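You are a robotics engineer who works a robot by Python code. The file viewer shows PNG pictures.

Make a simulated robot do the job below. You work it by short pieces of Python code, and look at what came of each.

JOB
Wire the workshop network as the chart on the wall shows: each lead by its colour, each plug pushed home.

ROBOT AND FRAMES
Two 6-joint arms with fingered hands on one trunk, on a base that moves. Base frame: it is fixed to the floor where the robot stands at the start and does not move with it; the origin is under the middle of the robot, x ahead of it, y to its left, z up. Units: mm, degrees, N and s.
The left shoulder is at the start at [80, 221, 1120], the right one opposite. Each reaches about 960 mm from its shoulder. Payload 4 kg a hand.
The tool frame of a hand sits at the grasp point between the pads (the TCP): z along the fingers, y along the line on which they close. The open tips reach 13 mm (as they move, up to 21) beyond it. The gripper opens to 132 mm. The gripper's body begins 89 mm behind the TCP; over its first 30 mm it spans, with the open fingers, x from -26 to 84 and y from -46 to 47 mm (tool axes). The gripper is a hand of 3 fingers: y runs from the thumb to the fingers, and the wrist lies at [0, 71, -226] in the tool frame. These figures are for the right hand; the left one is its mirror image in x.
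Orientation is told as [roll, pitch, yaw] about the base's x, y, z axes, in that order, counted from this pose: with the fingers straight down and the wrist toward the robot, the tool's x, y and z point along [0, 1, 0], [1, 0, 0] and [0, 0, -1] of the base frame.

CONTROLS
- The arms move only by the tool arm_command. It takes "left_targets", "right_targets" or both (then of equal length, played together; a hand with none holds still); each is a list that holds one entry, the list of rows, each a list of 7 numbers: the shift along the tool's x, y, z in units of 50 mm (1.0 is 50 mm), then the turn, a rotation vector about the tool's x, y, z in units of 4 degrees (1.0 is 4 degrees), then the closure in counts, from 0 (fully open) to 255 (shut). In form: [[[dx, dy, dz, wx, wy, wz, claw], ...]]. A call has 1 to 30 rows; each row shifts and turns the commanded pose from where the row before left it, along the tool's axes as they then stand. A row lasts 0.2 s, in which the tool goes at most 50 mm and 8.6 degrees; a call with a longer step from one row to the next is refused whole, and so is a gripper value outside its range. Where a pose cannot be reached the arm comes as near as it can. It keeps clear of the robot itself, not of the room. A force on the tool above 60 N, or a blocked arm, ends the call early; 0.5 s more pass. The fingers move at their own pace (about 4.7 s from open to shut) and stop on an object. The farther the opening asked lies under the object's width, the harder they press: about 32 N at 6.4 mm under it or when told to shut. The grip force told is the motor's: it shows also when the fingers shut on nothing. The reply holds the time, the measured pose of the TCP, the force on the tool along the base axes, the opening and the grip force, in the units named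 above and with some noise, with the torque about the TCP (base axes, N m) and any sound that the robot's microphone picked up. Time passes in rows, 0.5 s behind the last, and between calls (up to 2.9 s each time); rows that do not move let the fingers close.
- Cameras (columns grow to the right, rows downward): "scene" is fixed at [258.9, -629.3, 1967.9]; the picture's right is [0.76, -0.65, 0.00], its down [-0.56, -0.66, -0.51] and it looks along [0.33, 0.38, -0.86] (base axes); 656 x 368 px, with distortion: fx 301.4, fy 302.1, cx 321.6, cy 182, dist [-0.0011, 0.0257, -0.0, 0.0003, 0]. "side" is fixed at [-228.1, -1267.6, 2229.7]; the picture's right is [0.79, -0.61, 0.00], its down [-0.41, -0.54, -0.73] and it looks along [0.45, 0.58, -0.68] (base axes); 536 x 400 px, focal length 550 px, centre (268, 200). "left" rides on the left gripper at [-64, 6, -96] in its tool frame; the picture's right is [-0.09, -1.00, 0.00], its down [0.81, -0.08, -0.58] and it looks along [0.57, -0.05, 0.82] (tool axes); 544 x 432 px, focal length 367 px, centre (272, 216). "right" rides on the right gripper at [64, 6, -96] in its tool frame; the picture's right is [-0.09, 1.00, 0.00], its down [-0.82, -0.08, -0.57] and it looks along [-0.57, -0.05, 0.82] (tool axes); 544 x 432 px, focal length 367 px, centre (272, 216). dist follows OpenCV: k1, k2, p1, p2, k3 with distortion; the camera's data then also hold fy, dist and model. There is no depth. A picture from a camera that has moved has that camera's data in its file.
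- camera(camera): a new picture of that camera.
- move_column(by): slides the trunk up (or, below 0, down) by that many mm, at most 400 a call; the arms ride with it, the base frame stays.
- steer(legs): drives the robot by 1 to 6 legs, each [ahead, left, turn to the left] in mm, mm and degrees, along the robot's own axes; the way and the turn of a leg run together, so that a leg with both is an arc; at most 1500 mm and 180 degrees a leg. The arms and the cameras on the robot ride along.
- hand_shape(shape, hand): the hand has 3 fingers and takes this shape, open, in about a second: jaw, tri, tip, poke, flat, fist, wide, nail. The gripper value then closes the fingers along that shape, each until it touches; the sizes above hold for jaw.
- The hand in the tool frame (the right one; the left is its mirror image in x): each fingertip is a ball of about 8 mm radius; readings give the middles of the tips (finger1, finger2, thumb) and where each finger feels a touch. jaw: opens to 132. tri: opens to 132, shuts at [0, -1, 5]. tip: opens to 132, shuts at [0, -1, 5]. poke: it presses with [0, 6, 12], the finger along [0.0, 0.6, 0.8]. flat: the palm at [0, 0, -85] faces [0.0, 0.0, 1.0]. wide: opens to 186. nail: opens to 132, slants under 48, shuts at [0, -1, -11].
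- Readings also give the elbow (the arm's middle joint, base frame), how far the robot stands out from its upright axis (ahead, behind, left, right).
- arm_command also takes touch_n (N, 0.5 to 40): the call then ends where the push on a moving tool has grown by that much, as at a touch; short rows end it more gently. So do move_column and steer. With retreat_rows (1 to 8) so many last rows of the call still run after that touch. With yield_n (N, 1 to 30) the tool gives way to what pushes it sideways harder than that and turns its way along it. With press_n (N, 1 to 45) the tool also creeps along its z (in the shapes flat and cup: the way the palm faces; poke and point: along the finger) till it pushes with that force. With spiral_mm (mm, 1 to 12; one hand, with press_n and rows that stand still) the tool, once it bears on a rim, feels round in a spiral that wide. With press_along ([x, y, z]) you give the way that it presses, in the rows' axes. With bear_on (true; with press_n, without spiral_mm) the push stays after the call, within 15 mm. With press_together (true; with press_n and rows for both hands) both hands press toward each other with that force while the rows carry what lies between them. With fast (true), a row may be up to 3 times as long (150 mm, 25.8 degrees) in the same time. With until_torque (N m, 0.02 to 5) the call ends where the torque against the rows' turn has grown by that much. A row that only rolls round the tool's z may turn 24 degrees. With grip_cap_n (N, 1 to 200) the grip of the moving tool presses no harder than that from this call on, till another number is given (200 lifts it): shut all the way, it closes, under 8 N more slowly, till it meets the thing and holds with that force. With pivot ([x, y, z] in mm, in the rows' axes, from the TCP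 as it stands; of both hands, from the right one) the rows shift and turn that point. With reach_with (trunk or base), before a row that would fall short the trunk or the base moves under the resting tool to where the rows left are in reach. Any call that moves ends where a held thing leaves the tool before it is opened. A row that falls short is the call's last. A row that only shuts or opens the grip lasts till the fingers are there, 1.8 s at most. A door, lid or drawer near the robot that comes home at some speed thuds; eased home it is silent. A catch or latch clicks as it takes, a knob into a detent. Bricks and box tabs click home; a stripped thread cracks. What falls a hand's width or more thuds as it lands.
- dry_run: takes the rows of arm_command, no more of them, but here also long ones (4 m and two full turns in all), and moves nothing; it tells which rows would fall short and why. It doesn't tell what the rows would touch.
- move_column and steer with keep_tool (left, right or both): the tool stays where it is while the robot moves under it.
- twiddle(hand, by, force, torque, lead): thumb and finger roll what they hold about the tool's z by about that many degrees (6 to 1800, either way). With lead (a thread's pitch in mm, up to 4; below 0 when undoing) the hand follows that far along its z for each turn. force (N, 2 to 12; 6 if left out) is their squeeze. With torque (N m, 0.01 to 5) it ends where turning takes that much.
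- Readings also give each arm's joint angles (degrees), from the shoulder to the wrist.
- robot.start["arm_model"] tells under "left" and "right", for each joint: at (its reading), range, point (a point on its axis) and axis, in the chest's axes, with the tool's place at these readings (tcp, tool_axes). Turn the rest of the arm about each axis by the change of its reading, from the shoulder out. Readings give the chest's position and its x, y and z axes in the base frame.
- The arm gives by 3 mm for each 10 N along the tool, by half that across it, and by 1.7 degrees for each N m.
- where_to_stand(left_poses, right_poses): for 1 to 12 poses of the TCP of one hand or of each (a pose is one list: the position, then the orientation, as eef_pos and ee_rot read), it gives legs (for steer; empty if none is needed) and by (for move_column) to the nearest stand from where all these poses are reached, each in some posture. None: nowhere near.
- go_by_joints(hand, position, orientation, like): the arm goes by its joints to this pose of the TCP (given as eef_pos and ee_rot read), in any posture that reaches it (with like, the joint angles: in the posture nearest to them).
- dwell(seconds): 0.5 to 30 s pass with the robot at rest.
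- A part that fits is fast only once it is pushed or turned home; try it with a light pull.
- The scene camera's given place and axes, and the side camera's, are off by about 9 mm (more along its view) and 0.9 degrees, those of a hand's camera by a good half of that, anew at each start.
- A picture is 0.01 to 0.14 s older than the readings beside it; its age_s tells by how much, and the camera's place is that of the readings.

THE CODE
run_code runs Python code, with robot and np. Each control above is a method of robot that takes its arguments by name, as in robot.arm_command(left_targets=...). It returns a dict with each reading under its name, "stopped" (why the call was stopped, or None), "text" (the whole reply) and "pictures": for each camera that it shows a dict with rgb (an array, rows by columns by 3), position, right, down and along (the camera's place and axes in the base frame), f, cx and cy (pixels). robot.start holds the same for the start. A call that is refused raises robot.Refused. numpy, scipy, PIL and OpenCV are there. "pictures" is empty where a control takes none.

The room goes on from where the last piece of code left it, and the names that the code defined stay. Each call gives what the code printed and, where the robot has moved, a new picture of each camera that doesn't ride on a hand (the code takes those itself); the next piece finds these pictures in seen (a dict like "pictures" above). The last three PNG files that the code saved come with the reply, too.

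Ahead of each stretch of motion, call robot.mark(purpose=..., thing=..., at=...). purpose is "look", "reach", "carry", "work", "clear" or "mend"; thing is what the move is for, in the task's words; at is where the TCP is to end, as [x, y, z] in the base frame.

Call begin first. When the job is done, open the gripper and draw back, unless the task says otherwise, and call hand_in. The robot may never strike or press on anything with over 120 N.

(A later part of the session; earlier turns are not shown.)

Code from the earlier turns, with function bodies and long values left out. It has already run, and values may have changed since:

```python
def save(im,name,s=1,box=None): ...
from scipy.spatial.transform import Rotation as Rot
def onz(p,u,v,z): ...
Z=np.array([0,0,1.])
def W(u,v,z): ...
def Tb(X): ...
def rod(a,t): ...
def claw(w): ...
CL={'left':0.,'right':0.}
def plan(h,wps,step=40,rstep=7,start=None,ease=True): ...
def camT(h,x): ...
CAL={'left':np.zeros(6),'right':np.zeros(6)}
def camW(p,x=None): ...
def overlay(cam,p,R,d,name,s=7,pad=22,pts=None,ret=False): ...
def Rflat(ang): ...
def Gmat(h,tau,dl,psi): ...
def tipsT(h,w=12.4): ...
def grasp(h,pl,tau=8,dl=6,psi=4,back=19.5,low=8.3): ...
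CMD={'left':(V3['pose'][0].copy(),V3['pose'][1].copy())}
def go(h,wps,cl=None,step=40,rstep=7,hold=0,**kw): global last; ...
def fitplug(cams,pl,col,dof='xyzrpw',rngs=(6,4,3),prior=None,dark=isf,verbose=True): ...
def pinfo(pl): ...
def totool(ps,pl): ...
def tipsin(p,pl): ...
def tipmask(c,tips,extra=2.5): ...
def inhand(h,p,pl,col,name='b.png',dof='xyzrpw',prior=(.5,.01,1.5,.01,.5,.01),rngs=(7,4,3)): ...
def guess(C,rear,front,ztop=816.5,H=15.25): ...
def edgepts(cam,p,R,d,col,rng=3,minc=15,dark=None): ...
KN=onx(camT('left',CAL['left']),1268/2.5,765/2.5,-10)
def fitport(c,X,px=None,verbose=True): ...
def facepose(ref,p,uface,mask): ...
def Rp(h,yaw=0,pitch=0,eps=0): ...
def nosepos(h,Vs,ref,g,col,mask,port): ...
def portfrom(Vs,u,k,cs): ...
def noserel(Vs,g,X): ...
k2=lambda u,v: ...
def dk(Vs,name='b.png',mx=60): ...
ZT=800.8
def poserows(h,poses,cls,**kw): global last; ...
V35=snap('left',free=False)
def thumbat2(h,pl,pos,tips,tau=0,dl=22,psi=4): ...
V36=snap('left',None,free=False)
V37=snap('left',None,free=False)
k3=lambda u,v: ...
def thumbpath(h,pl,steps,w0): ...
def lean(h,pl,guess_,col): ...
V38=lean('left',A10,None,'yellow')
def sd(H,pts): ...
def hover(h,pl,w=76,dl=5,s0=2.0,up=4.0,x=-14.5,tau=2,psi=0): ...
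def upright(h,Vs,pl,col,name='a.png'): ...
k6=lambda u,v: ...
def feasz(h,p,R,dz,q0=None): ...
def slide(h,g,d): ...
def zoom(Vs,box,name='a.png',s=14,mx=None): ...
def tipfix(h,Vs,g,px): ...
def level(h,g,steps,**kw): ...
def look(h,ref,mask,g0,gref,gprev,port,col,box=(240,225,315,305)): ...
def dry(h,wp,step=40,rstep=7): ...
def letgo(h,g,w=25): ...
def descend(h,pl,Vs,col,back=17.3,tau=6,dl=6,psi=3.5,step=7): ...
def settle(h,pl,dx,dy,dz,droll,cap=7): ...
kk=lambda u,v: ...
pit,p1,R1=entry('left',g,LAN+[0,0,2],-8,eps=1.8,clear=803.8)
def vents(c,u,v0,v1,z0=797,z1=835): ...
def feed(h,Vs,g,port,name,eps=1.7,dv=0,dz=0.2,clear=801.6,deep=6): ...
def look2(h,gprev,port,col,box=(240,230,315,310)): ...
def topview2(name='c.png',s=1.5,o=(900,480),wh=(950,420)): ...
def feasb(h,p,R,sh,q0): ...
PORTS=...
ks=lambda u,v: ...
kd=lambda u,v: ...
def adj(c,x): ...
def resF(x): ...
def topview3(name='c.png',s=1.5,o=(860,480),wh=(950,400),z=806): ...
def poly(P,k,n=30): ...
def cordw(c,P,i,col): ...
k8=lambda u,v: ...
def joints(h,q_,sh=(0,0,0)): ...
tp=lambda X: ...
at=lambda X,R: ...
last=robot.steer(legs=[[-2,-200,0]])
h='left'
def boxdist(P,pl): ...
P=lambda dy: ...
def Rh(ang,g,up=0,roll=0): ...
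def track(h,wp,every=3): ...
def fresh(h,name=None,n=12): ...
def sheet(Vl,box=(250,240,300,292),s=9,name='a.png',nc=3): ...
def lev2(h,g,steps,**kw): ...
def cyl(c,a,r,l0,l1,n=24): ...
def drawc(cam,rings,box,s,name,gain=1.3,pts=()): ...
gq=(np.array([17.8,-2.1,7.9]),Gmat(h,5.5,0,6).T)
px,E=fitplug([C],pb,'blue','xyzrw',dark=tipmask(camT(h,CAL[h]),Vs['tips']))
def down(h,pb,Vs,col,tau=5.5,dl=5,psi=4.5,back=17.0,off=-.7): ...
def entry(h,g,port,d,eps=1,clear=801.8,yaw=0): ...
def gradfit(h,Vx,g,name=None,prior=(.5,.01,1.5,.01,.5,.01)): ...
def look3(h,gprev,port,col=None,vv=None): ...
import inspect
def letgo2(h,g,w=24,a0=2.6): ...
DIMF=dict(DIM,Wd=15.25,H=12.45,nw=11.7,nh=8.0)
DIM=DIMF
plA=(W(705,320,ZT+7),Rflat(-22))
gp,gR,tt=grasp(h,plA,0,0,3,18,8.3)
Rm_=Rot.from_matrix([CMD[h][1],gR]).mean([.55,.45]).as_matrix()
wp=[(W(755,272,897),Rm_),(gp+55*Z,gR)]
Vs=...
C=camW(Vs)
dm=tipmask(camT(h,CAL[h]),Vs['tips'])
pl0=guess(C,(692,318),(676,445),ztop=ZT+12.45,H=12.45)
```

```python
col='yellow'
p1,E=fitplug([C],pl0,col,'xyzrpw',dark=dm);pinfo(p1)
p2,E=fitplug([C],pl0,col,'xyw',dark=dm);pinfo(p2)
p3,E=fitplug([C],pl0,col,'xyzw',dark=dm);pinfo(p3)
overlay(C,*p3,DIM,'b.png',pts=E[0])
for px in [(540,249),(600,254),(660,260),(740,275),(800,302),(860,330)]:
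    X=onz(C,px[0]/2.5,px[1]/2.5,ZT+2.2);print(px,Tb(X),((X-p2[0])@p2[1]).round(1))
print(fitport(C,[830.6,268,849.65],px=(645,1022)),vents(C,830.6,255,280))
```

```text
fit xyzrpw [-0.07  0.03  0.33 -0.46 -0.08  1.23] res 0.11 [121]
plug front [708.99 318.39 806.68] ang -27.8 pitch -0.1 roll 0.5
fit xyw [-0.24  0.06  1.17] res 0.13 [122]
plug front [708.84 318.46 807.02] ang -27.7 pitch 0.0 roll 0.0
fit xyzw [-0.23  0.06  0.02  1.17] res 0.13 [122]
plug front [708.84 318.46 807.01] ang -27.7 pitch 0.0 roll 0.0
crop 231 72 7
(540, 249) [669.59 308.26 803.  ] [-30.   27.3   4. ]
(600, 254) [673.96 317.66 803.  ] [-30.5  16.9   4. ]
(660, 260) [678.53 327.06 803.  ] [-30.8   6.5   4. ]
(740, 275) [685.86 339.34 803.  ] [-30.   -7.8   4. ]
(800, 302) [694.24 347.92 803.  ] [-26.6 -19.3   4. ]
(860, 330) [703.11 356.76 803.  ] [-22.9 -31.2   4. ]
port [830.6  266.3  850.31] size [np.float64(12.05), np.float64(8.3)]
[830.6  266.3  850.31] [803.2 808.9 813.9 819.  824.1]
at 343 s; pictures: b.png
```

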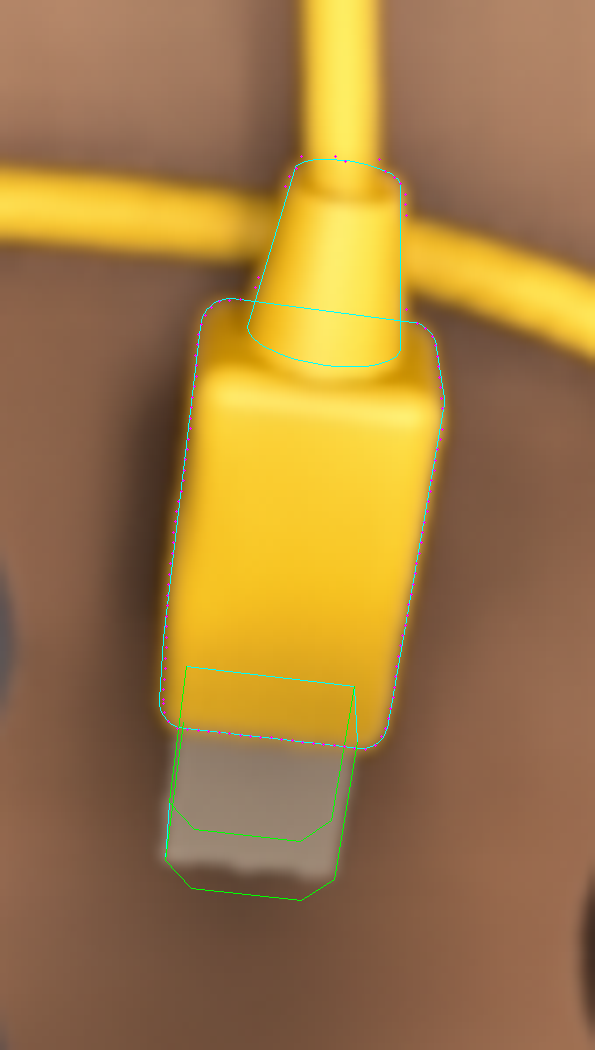

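```python
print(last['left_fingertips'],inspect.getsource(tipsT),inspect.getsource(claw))
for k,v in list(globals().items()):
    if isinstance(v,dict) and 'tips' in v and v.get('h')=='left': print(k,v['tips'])
print(last['text'])
```

```text
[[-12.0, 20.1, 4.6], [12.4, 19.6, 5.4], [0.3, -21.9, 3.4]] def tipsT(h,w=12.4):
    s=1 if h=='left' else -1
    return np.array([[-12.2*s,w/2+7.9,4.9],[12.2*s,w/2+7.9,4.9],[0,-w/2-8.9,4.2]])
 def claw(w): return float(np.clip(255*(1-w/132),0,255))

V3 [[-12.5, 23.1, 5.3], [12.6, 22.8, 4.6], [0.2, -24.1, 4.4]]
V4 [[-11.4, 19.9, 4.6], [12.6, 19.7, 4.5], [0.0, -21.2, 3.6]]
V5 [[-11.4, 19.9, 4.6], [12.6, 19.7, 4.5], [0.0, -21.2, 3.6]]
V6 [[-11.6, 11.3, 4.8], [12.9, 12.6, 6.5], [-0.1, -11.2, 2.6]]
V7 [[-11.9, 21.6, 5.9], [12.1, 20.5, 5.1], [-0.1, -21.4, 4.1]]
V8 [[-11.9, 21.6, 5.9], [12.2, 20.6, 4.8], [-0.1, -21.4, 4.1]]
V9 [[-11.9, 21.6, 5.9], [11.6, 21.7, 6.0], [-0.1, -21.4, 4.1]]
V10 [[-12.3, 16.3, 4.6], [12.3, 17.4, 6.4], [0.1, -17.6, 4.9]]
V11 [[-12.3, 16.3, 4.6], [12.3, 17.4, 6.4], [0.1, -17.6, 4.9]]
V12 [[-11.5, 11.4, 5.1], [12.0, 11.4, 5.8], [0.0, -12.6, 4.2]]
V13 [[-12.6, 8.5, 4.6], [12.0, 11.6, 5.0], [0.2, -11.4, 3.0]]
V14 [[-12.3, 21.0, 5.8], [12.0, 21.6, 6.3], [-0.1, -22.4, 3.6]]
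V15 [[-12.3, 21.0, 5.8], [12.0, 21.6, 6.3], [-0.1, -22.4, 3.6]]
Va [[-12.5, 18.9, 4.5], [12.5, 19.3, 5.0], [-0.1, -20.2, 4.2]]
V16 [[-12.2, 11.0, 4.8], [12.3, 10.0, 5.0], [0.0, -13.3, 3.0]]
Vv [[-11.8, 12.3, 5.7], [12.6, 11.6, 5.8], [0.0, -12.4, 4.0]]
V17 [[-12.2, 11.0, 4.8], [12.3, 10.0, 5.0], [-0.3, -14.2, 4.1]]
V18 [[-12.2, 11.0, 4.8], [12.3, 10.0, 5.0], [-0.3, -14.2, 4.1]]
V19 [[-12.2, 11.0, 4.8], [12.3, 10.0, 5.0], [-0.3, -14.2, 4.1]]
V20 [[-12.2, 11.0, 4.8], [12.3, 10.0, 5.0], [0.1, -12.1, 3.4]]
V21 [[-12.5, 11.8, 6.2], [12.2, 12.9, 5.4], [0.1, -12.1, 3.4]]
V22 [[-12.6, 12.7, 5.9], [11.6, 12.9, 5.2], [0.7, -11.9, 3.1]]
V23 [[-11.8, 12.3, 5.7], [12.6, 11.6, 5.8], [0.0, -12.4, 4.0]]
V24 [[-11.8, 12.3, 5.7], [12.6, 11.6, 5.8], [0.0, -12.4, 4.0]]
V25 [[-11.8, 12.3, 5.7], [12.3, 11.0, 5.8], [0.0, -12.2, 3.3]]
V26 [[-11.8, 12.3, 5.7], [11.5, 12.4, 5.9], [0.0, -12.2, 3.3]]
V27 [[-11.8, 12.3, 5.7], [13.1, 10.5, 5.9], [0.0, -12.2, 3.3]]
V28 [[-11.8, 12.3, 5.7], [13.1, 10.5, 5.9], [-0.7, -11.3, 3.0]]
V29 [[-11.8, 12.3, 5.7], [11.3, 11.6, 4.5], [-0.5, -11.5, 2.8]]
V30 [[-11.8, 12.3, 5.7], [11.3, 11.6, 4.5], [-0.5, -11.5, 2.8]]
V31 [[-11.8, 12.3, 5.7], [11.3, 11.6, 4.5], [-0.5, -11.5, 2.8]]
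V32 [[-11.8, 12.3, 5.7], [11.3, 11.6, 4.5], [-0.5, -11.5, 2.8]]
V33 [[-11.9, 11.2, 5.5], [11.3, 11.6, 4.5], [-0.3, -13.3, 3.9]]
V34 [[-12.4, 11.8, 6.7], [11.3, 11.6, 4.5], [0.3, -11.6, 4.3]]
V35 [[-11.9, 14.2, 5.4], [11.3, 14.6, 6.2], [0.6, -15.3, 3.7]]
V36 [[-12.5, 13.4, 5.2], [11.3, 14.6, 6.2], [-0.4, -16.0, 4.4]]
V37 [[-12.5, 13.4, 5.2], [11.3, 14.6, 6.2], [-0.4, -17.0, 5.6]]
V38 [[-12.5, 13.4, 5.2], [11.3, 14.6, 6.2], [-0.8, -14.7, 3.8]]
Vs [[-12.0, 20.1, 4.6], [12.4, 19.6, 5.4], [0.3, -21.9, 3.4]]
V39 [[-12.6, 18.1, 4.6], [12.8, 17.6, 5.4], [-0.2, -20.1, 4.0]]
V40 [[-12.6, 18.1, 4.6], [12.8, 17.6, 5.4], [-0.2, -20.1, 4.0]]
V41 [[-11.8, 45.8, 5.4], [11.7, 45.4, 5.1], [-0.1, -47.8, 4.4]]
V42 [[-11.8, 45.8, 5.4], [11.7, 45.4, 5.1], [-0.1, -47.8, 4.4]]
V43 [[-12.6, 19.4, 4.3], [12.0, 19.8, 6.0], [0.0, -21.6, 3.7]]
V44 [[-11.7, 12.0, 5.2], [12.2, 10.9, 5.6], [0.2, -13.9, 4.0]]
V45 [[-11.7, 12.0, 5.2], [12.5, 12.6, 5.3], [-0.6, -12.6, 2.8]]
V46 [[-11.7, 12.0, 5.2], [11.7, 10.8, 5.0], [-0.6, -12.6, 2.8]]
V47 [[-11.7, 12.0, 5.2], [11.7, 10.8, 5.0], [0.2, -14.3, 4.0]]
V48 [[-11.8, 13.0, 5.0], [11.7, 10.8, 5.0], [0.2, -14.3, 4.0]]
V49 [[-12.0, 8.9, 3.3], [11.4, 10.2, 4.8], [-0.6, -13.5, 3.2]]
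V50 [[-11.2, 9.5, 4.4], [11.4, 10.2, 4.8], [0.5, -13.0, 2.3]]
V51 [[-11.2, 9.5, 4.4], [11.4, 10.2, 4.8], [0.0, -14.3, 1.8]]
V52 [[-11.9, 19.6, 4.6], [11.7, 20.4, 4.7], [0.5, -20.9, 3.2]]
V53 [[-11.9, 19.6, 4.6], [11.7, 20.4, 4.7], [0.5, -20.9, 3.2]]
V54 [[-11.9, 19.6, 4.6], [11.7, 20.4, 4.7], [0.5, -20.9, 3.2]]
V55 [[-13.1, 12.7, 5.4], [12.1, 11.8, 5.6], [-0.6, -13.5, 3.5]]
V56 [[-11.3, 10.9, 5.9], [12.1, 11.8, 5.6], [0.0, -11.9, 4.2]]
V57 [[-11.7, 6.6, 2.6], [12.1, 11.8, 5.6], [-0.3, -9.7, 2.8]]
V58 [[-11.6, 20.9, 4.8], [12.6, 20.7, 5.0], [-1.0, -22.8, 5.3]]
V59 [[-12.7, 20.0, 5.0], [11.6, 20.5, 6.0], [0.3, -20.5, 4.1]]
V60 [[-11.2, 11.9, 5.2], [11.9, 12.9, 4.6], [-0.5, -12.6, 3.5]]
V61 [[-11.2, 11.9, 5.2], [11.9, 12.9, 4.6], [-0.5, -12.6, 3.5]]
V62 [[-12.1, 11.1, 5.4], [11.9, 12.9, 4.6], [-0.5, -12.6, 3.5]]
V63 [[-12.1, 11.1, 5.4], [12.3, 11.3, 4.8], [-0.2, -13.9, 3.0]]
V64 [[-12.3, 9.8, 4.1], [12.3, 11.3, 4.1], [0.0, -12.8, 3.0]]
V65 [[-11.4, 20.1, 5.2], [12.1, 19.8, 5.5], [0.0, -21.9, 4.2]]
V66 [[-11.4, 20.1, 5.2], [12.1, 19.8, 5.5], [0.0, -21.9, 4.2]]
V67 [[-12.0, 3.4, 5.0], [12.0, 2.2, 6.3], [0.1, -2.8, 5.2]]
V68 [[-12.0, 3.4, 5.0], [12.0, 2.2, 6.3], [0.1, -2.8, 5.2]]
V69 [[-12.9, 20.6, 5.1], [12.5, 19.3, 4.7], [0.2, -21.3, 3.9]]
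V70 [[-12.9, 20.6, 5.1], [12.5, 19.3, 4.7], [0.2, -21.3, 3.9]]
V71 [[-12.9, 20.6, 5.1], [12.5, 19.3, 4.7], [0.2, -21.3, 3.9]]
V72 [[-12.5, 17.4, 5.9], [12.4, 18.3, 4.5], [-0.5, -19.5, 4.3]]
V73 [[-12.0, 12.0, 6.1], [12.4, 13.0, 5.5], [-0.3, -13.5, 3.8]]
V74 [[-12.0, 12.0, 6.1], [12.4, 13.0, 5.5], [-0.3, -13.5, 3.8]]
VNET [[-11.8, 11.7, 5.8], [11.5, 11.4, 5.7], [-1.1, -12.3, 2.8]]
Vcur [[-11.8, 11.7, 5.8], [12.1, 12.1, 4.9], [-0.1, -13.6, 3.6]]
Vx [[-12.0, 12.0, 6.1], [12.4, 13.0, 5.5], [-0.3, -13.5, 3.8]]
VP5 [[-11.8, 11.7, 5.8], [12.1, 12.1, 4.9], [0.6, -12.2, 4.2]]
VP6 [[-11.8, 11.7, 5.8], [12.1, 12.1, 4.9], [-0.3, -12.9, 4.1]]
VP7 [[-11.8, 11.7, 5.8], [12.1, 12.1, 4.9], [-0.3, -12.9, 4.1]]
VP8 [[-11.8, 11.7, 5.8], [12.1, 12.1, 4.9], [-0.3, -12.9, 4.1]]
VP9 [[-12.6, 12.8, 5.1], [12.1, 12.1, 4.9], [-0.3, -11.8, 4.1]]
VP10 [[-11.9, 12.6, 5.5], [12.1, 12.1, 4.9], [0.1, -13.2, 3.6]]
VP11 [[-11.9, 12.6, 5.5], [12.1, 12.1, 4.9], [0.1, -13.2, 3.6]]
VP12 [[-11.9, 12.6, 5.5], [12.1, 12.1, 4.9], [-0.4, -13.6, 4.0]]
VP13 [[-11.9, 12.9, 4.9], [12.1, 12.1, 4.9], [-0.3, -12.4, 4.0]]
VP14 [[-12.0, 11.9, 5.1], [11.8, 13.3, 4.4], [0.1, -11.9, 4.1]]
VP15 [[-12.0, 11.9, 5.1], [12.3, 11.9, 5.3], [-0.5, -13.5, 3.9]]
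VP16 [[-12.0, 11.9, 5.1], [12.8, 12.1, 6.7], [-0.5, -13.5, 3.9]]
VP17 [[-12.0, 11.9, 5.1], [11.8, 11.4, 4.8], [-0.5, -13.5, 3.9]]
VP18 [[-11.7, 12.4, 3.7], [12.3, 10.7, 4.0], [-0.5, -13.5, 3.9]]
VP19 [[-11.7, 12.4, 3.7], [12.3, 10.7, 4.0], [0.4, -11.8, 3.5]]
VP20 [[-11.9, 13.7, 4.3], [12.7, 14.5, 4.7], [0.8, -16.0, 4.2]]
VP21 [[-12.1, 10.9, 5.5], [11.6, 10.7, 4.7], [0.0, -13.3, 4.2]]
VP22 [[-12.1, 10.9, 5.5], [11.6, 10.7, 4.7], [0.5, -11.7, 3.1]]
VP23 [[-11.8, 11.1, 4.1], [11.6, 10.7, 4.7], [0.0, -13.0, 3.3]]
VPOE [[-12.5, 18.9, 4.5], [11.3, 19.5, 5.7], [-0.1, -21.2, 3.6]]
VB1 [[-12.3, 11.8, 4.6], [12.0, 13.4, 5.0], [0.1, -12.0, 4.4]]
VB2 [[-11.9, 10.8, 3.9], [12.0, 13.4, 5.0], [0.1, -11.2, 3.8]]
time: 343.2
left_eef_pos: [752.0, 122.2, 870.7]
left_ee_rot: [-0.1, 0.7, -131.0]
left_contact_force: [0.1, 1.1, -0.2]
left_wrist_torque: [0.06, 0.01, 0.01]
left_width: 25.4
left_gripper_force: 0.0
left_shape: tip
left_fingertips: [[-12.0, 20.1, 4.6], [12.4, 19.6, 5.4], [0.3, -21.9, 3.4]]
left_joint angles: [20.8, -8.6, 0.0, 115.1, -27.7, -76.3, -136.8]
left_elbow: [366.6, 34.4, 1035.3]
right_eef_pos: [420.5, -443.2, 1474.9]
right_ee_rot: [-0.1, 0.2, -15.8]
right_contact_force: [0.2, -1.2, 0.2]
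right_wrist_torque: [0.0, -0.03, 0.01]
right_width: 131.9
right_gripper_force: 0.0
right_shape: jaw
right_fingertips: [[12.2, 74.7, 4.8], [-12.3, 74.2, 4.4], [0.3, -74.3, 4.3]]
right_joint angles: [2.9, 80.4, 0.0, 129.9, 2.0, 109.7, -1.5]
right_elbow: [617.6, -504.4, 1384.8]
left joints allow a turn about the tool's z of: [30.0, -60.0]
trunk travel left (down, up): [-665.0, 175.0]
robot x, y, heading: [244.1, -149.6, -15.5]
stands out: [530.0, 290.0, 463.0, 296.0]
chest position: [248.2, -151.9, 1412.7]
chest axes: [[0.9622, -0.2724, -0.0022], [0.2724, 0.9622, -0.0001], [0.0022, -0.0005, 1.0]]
at 343 s; pictures: none, as the robot has not moved
```

```python
pb=p2
gp,gR,tt=grasp(h,pb,2,-1.5,7,5.0,8.3);print(tt)
gp=gp+CMD[h][0]-Vs['pose'][0]+pb[1][:,1]*0.3
rows,PP,RR=plan(h,[(gp+14*Z,gR),(gp+2.5*Z,gR)],12,5,start=CMD[h])
L=list(zip(PP[1:],RR[1:]))+[(gp+z*Z,gR) for z in (1.4,.6,0,-.6)]
poserows(h,L,claw(22),touch_n=2.0);print(last.get(h+'_touch'))
Va=fresh(h,'a.png');dm=tipmask(camT(h,CAL[h]),Va['tips'])
pa2,E=fitplug([camW(Va)],pb,col,'xyzw',dark=dm);pinfo(pa2);print(tipsin(Va,pa2))
pa3,E=fitplug([camW(Va)],pb,col,'xyw',dark=dm);pinfo(pa3);print(tipsin(Va,pa3))
```

```text
[[-20.66  12.27  -2.08]
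 [  3.54  15.24  -2.93]
 [ -5.   -15.24  -2.44]]
t 347.2 stop stopped in row 10 (left hand): the force on the tool changed by as much as was asked; the commanded pose now lies on the row's line, as far along as the tool got | uvz [699.58 320.79 814.7 ] ang -34.3 tilt 2.2 roll 0.9 F [-0.51  0.69 -0.8 ] w 22.3 g 0.2
   meas-cmd [-1.61 -1.24  2.94]
None
pose-cmd [0.04 0.36 0.19] spread [0. 0. 0.]
fit xyzw [-0.07  0.62 -0.48 -0.29] res 0.12 [126]
plug front [708.52 318.   807.5 ] ang -27.4 pitch 0.0 roll 0.0
[[-22.9  18.6  -2.4]
 [  1.   20.4  -3.2]
 [ -6.9 -18.8  -2.9]]
fit xyw [ 0.27  0.62 -0.15] res 0.16 [116]
plug front [708.8  317.81 807.02] ang -27.6 pitch 0.0 roll 0.0
[[-23.2  18.6  -2.9]
 [  0.7  20.4  -3.6]
 [ -7.2 -18.8  -3.3]]
at 347 s; pictures: scene, side, a.png
```

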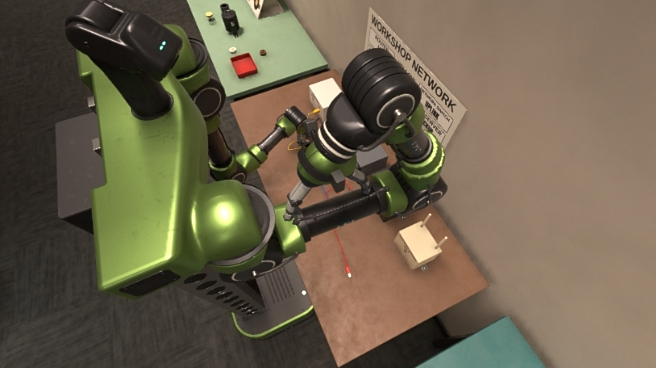

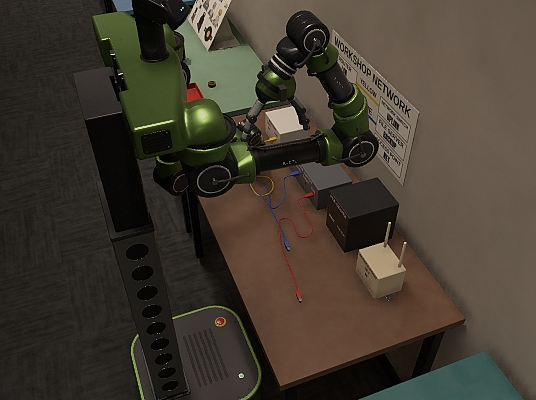

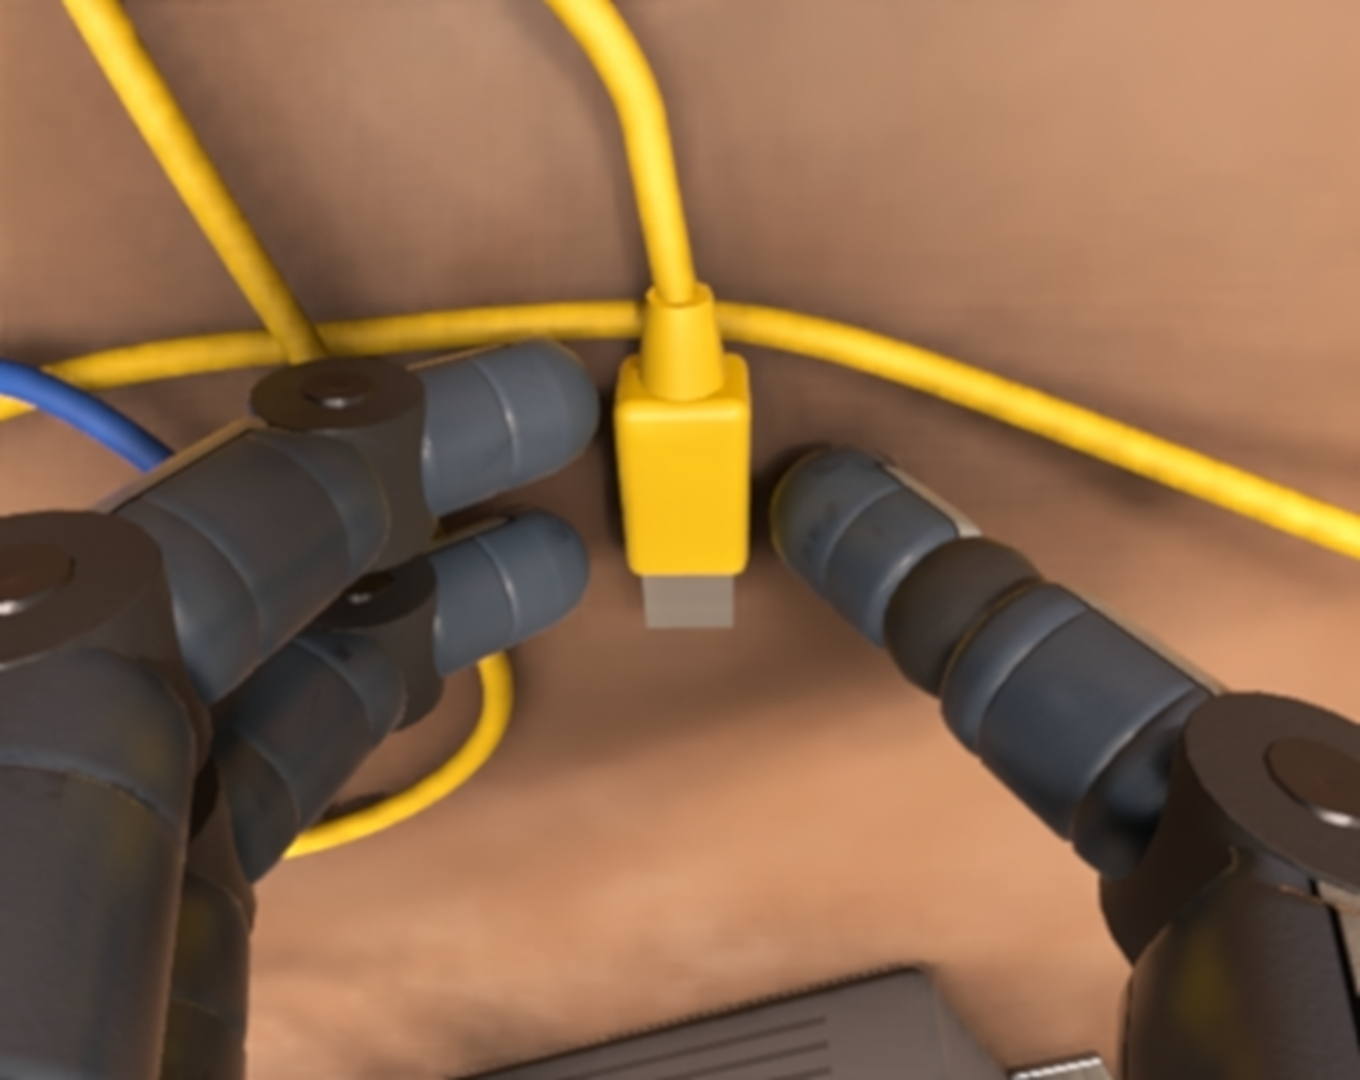

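```python
p0,Ra=CMD[h];Ax=pa3[1]
poserows(h,[(p0+Ax@np.array([-x,-.2,z]),Ra) for x,z in ((1.5,.5),(4.5,.7),(8,.7),(10.3,.7))],CL[h]);print(last.get(h+'_touch'))
Va=fresh(h,'a.png');dm=tipmask(camT(h,CAL[h]),Va['tips'])
pa2,E=fitplug([camW(Va)],pb,col,'xyzw',dark=dm);pinfo(pa2);print(tipsin(Va,pa2))
pa3,E=fitplug([camW(Va)],pb,col,'xyw',dark=dm);pinfo(pa3);print(tipsin(Va,pa3))
```

```text
t 348.4 stop None | uvz [691.75 325.92 815.1 ] ang -34.3 tilt 2.2 roll 0.8 F [-0.23 -1.    3.1 ] w 21.6 g 0.2
   meas-cmd [1.99 0.26 1.11]
[None, None, [-4.9, -21.5, 15.1]]
pose-cmd [2.81 0.69 1.31] spread [0. 0. 0.]
fit xyzw [-6.87 -2.31 -2.62 -2.25] res 0.56 [84]
plug front [704.06 324.16 809.65] ang -25.5 pitch 0.0 roll 0.0
[[-24.8  19.3  -0.6]
 [ -1.   22.   -1.4]
 [ -7.4 -17.5  -1.2]]
fit xyw [-5.19 -1.93 -3.59] res 0.44 [76]
plug front [705.5  323.31 807.02] ang -24.1 pitch 0.0 roll 0.0
[[-26.9  18.6  -3.3]
 [ -3.1  21.8  -4. ]
 [ -8.7 -17.8  -3.8]]
at 348 s; pictures: scene, side, a.png
```

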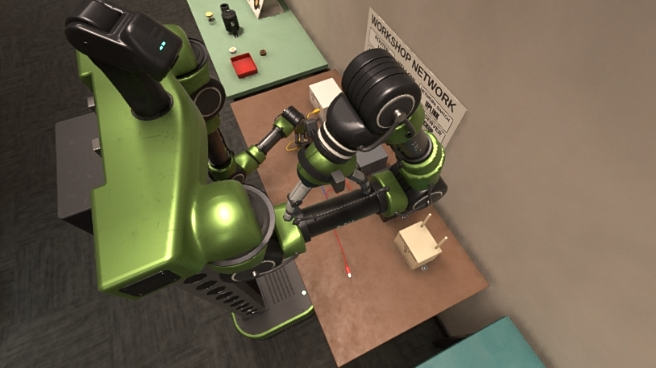

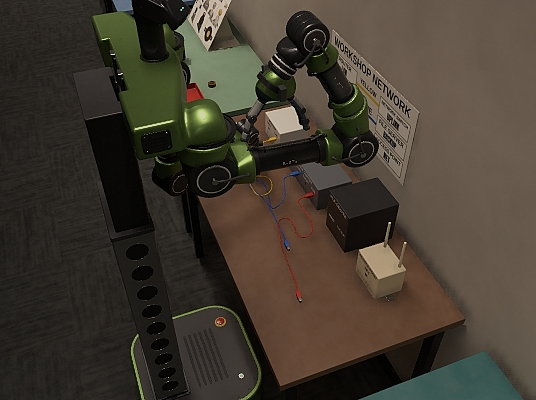

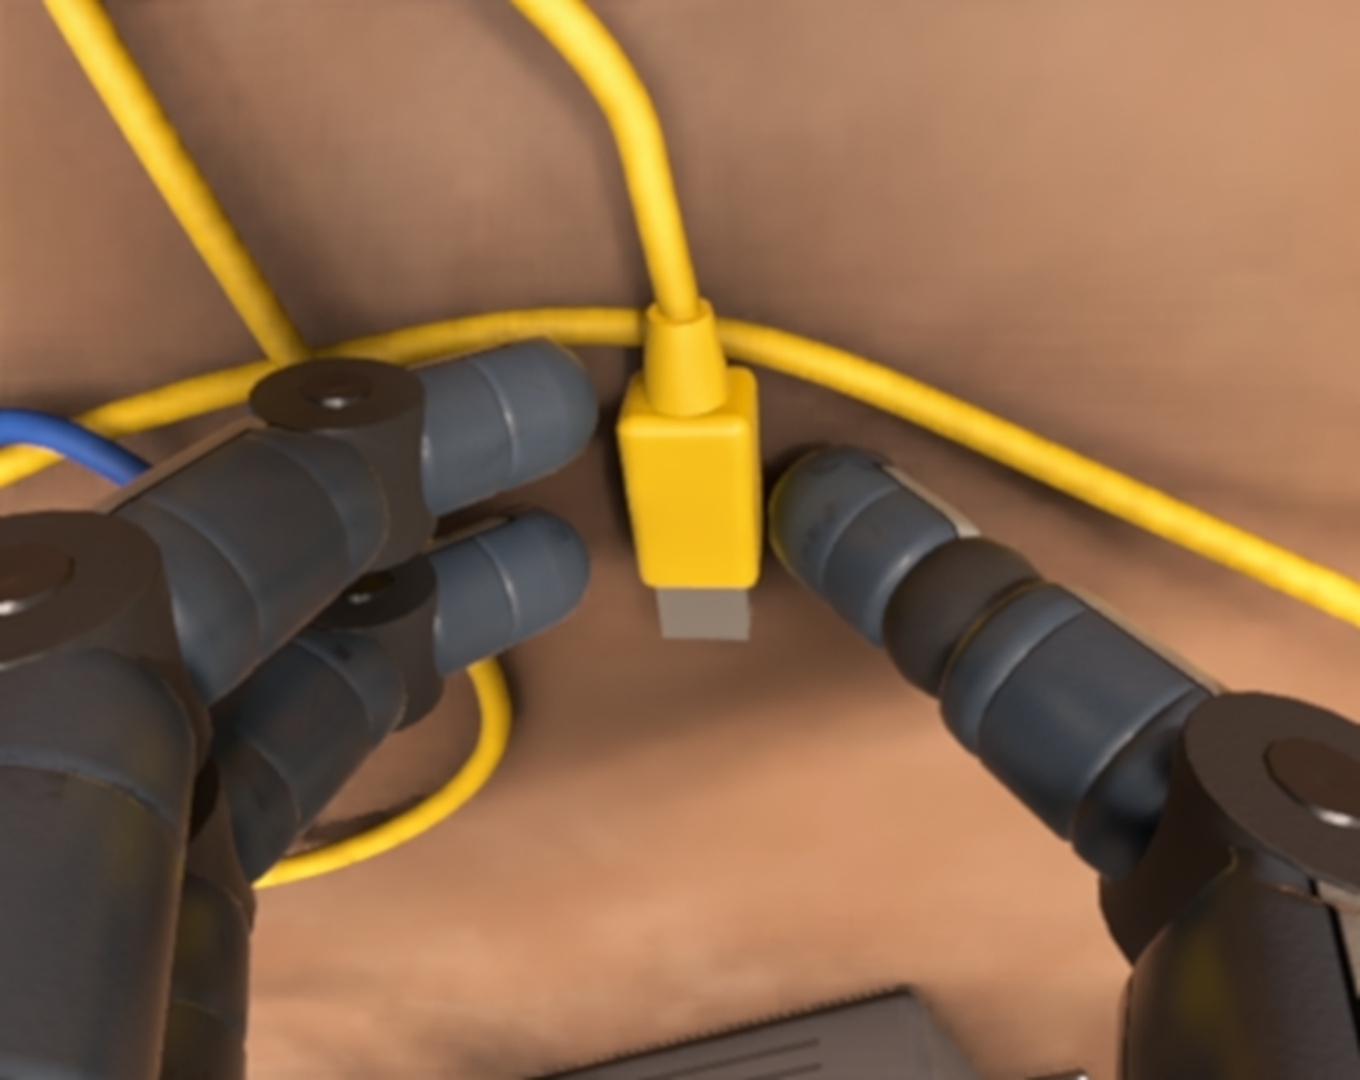

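```python
C=camW(Va);pl0=guess(C,(688,432),(700,586),ztop=ZT+12.9,H=12.45)
pa2,E=fitplug([C],pl0,col,'xyzpw',dark=dm);pinfo(pa2);print(tipsin(Va,pa2))
pa3,E=fitplug([C],pl0,col,'xyw',dark=dm);pinfo(pa3);print(tipsin(Va,pa3))
print(totool(Va['pose'],pa3)[0])
save(np.vstack([np.hstack([V35['rgb'],V36['rgb']]),np.hstack([V37['rgb'],V38['rgb']])]),'a.png',1.3)
for v_ in (V35,V36,V37,V38): print(Tb(v_['pose'][0]),Tb(v_['pose'][1].T))
```

```text
guess len 22.6 ang -25.2
fit xyzpw [-2.21 -0.19 -2.63 -4.57  0.42] res 0.37 [115]
plug front [703.61 324.33 809.07] ang -25.6 pitch -4.6 roll 0.0
[[-24.3  19.4   0.7]
 [ -0.6  22.   -1.9]
 [ -7.1 -17.5  -1.2]]
fit xyw [-0.51 -0.19  1.03] res 0.36 [89]
plug front [705.12 323.46 807.47] ang -26.3 pitch 0.0 roll 0.0
[[-25.8  19.5  -2.8]
 [ -1.9  21.9  -3.5]
 [ -8.9 -17.5  -3.4]]
[11.24 -3.95  8.42]
[744.15 240.48 820.55] [[ 0.98  0.18 -0.03]
 [ 0.17 -0.96 -0.21]
 [-0.06  0.2  -0.98]]
[748.71 229.46 822.87] [[ 0.99  0.14  0.  ]
 [ 0.13 -0.92 -0.37]
 [-0.05  0.37 -0.93]]
[745.49 242.36 821.2 ] [[ 0.99  0.14  0.  ]
 [ 0.13 -0.92 -0.37]
 [-0.05  0.37 -0.93]]
[745.74 242.   820.41] [[ 0.99  0.14  0.01]
 [ 0.14 -0.96 -0.26]
 [-0.03  0.26 -0.97]]
at 348 s; pictures: a.png
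```

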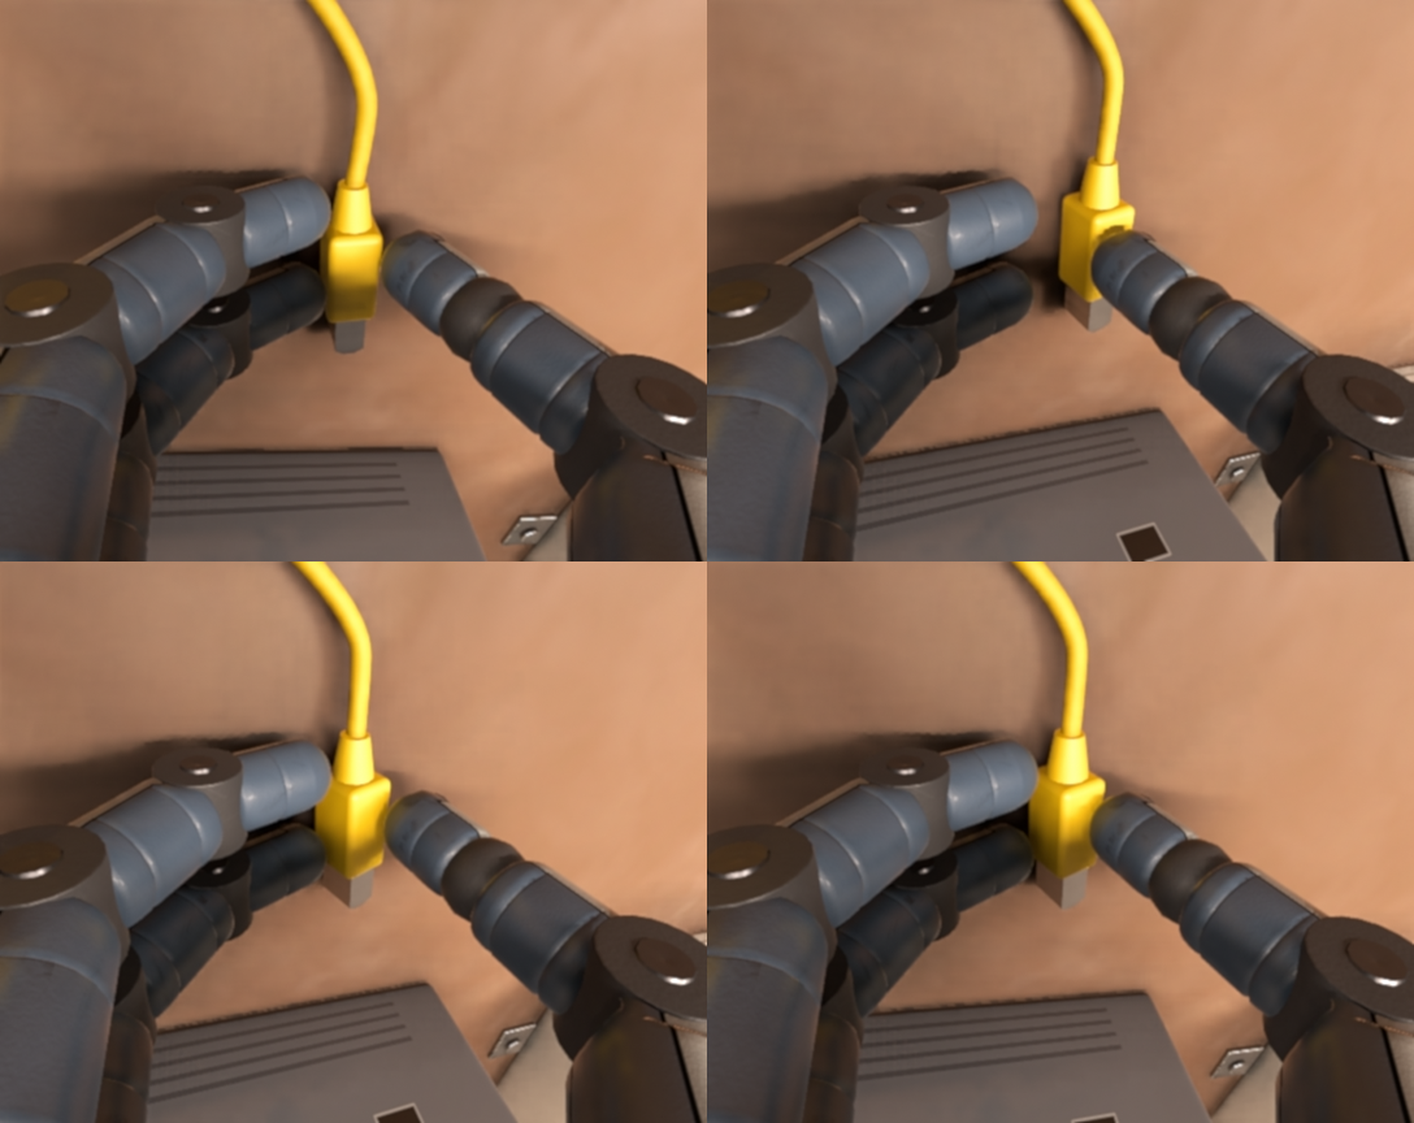

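```python
pa1,E=fitplug([C],pa2,col,'xyzrpw',dark=dm);pinfo(pa1);print(tipsin(Va,pa1))
pa1,E=fitplug([C],pa1,col,'xyzrpw',dark=dm);pinfo(pa1);print(tipsin(Va,pa1))
overlay(C,*pa1,DIM,'b.png',pts=E[0],pad=50,s=5)
print(Tb(Va['pose'][0]+np.array(Va['tips'])@Va['pose'][1].T))
```

```text
fit xyzrpw [ 0.85 -0.04  1.24  5.89  3.25 -1.34] res 0.11 [112]
plug front [704.45 324.27 808.51] ang -24.5 pitch -1.3 roll -5.9
[[-25.5  18.9  -3.2]
 [ -1.7  21.9  -4.7]
 [ -7.5 -17.4  -0.4]]
fit xyzrpw [-0.    0.   -0.    0.02  0.01 -0.01] res 0.11 [112]
plug front [704.45 324.27 808.51] ang -24.5 pitch -1.3 roll -6.0
[[-25.5  18.9  -3.2]
 [ -1.7  21.9  -4.8]
 [ -7.5 -17.4  -0.4]]
crop 197 68 5
[[673.33 317.38 810.29]
 [693.72 304.71 811.01]
 [704.85 343.11 810.86]]
at 348 s; pictures: b.png
```

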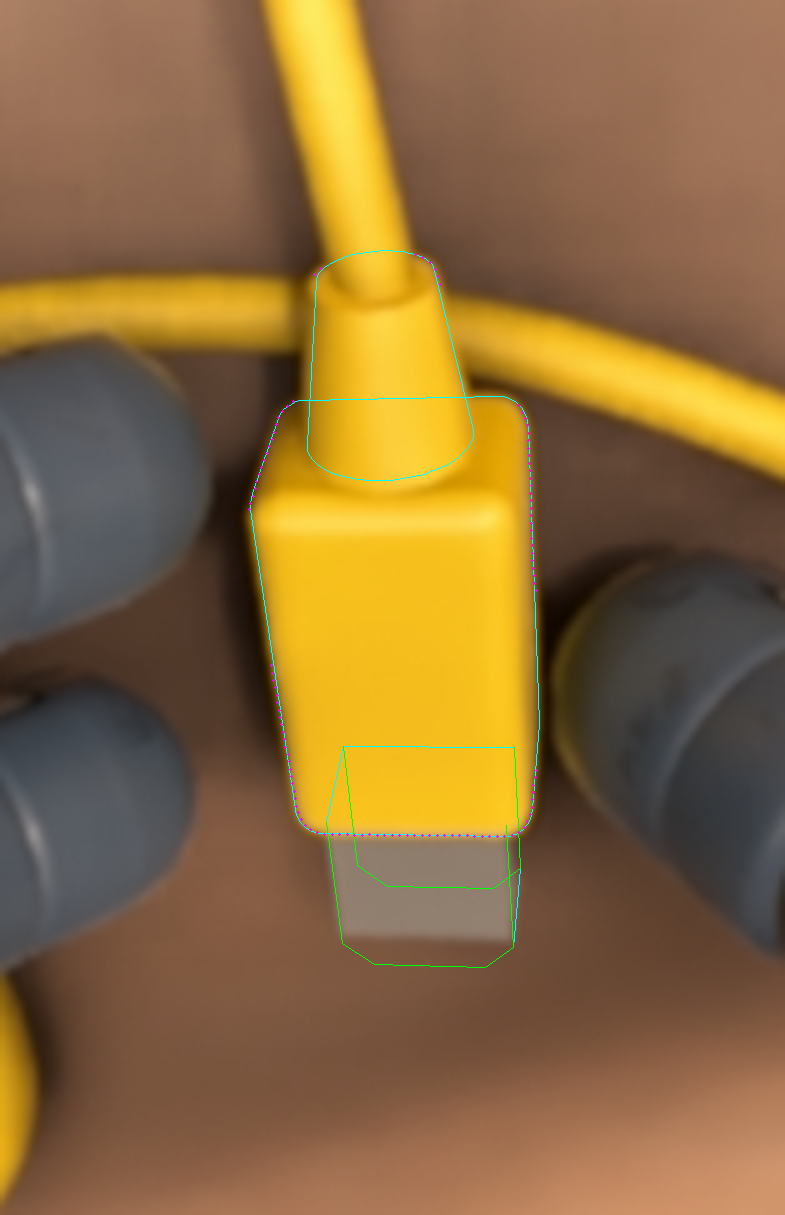

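```python
p0,Ra=CMD[h];Ax=Rflat(-28)
pc=p0+Ax@np.array([0,-1.5,-.5])
robot.mark(purpose='mend',thing='yellow plug, off its own strand',at=(pc+Ax[:,0]*19).tolist())
poserows(h,[(pc,Ra)]*4,[255]*4,grip_cap_n=4);print(last[h+'_fingertips'],last.get(h+'_touch'))
Va=fresh(h,'a.png');gA=inhand(h,Va,(np.array([10.5,-.5,7.5]),Gmat(h,2,-1.5,0).T),col)
```

```text
t 349.3 stop None | uvz [691.69 326.84 815.2 ] ang -34.3 tilt 2.1 roll 0.8 F [0.53 0.67 2.9 ] w 10.9 g 4.0
   meas-cmd [0.45 0.58 0.57]
[[-12.0, 14.5, 6.4], [12.6, 13.7, 5.7], [-0.2, -14.4, 4.4]] [[-10.8, 7.4, 4.9], [9.7, 8.6, 4.0], [-1.8, -10.8, 8.9]]
pose-cmd [0.49 1.75 0.64] spread [0. 0. 0.]
fit xyzrpw [-0.71 -0.47 -0.09  4.96  0.24  0.58] res 0.12 [83]
in hand: front [ 9.79 -0.83  7.32] psi,tau,delta [-0.74  1.73 -6.46] 
tips in plug frame [[-21.7, 15.4, -2.0], [2.9, 14.2, -3.3], [-10.2, -13.7, -1.1]]
crop 224 92 7
at 349 s; pictures: scene, side, a.png, b.png
```

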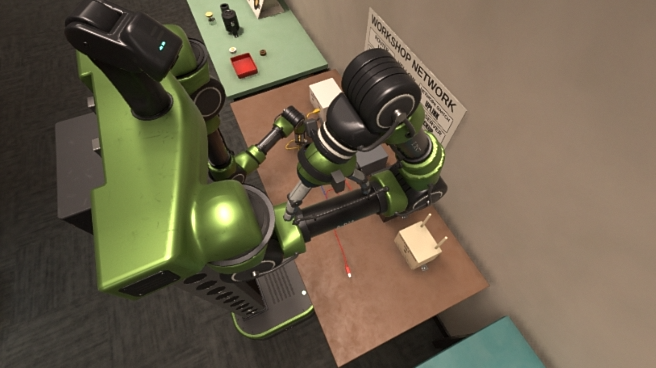

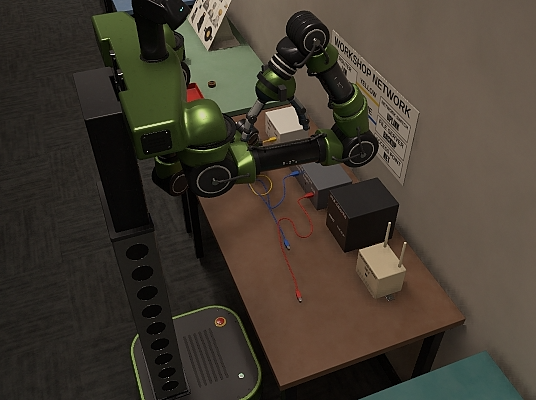

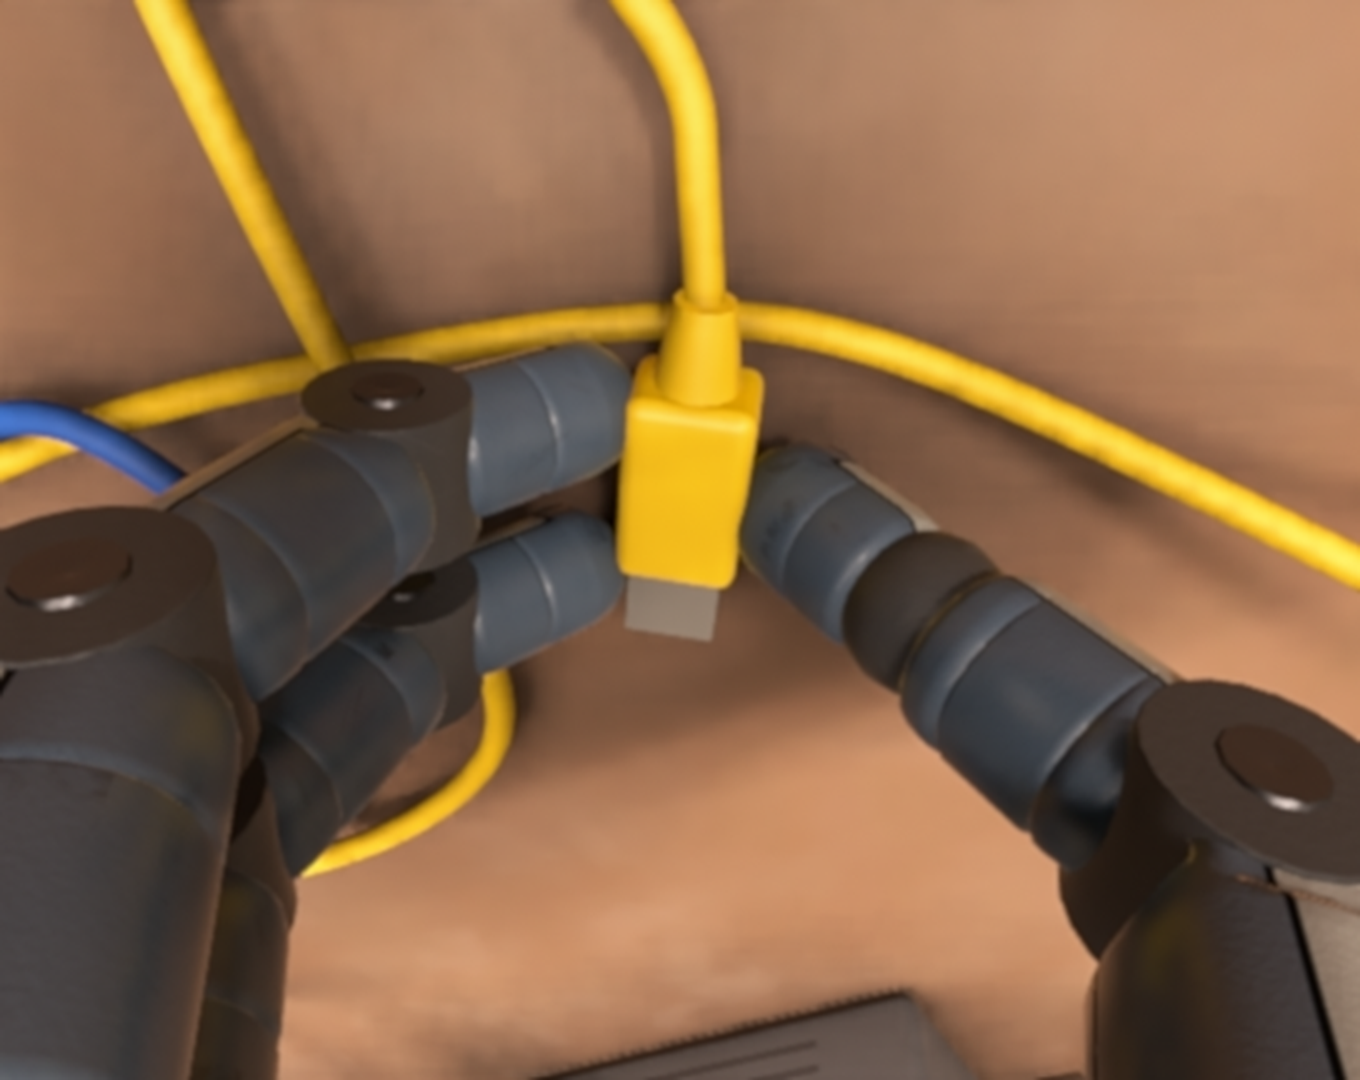

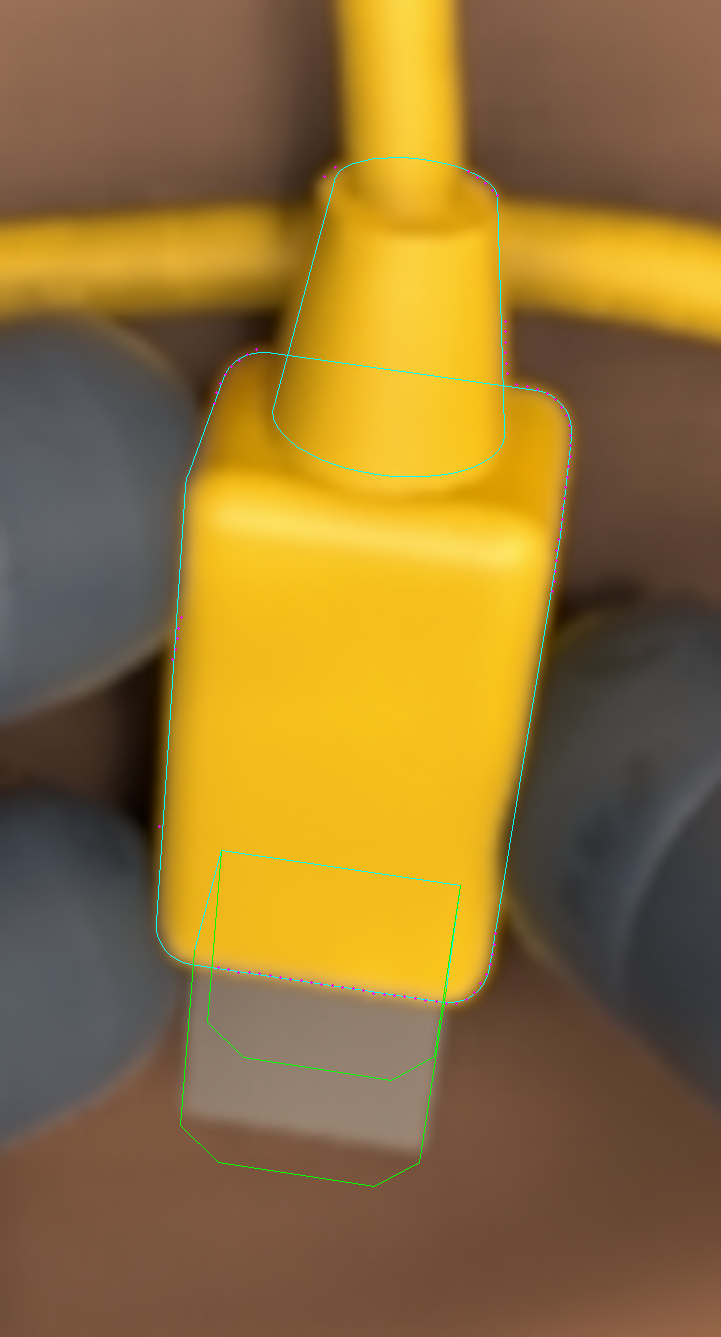

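```python
p0,Ra=CMD[h];d=Rflat(-27)[:,0]
Ry_=lambda a:rod(Z,np.radians(a))@Ra
L=[(p0+d*2+3*Z,Ry_(1)),(p0+d*10+5*Z,Ry_(3)),(p0+d*19+3.5*Z,Ry_(5)),(p0+d*22+1*Z,Ry_(6)),(p0+d*22+.3*Z,Ry_(6))]
L+=[(p0+d*22+.5*Z,Ry_(6))]*2+[(p0+d*20+.7*Z,Ry_(4.5)),(p0+d*15.5+.7*Z,Ry_(2)),(p0+d*12.5+.4*Z,Ry_(1))]
poserows(h,L,[255]*5+[claw(21)]*5);print(last[h+'_fingertips'],last.get(h+'_touch'))
Va=fresh(h,'a.png');dm=tipmask(camT(h,CAL[h]),Va['tips']);C=camW(Va)
```

```text
t 352.7 stop None | uvz [702.13 322.04 815.6 ] ang -33.6 tilt 1.9 roll 1.0 F [-0.49 -0.45 -0.4 ] w 21.1 g 0.1
   meas-cmd [0.05 0.88 1.18]
[[-12.0, 18.8, 5.2], [12.2, 18.8, 7.1], [0.2, -20.6, 2.9]] None
pose-cmd [0.39 1.46 1.85] spread [0. 0. 0.]
at 353 s; pictures: scene, side, a.png
```

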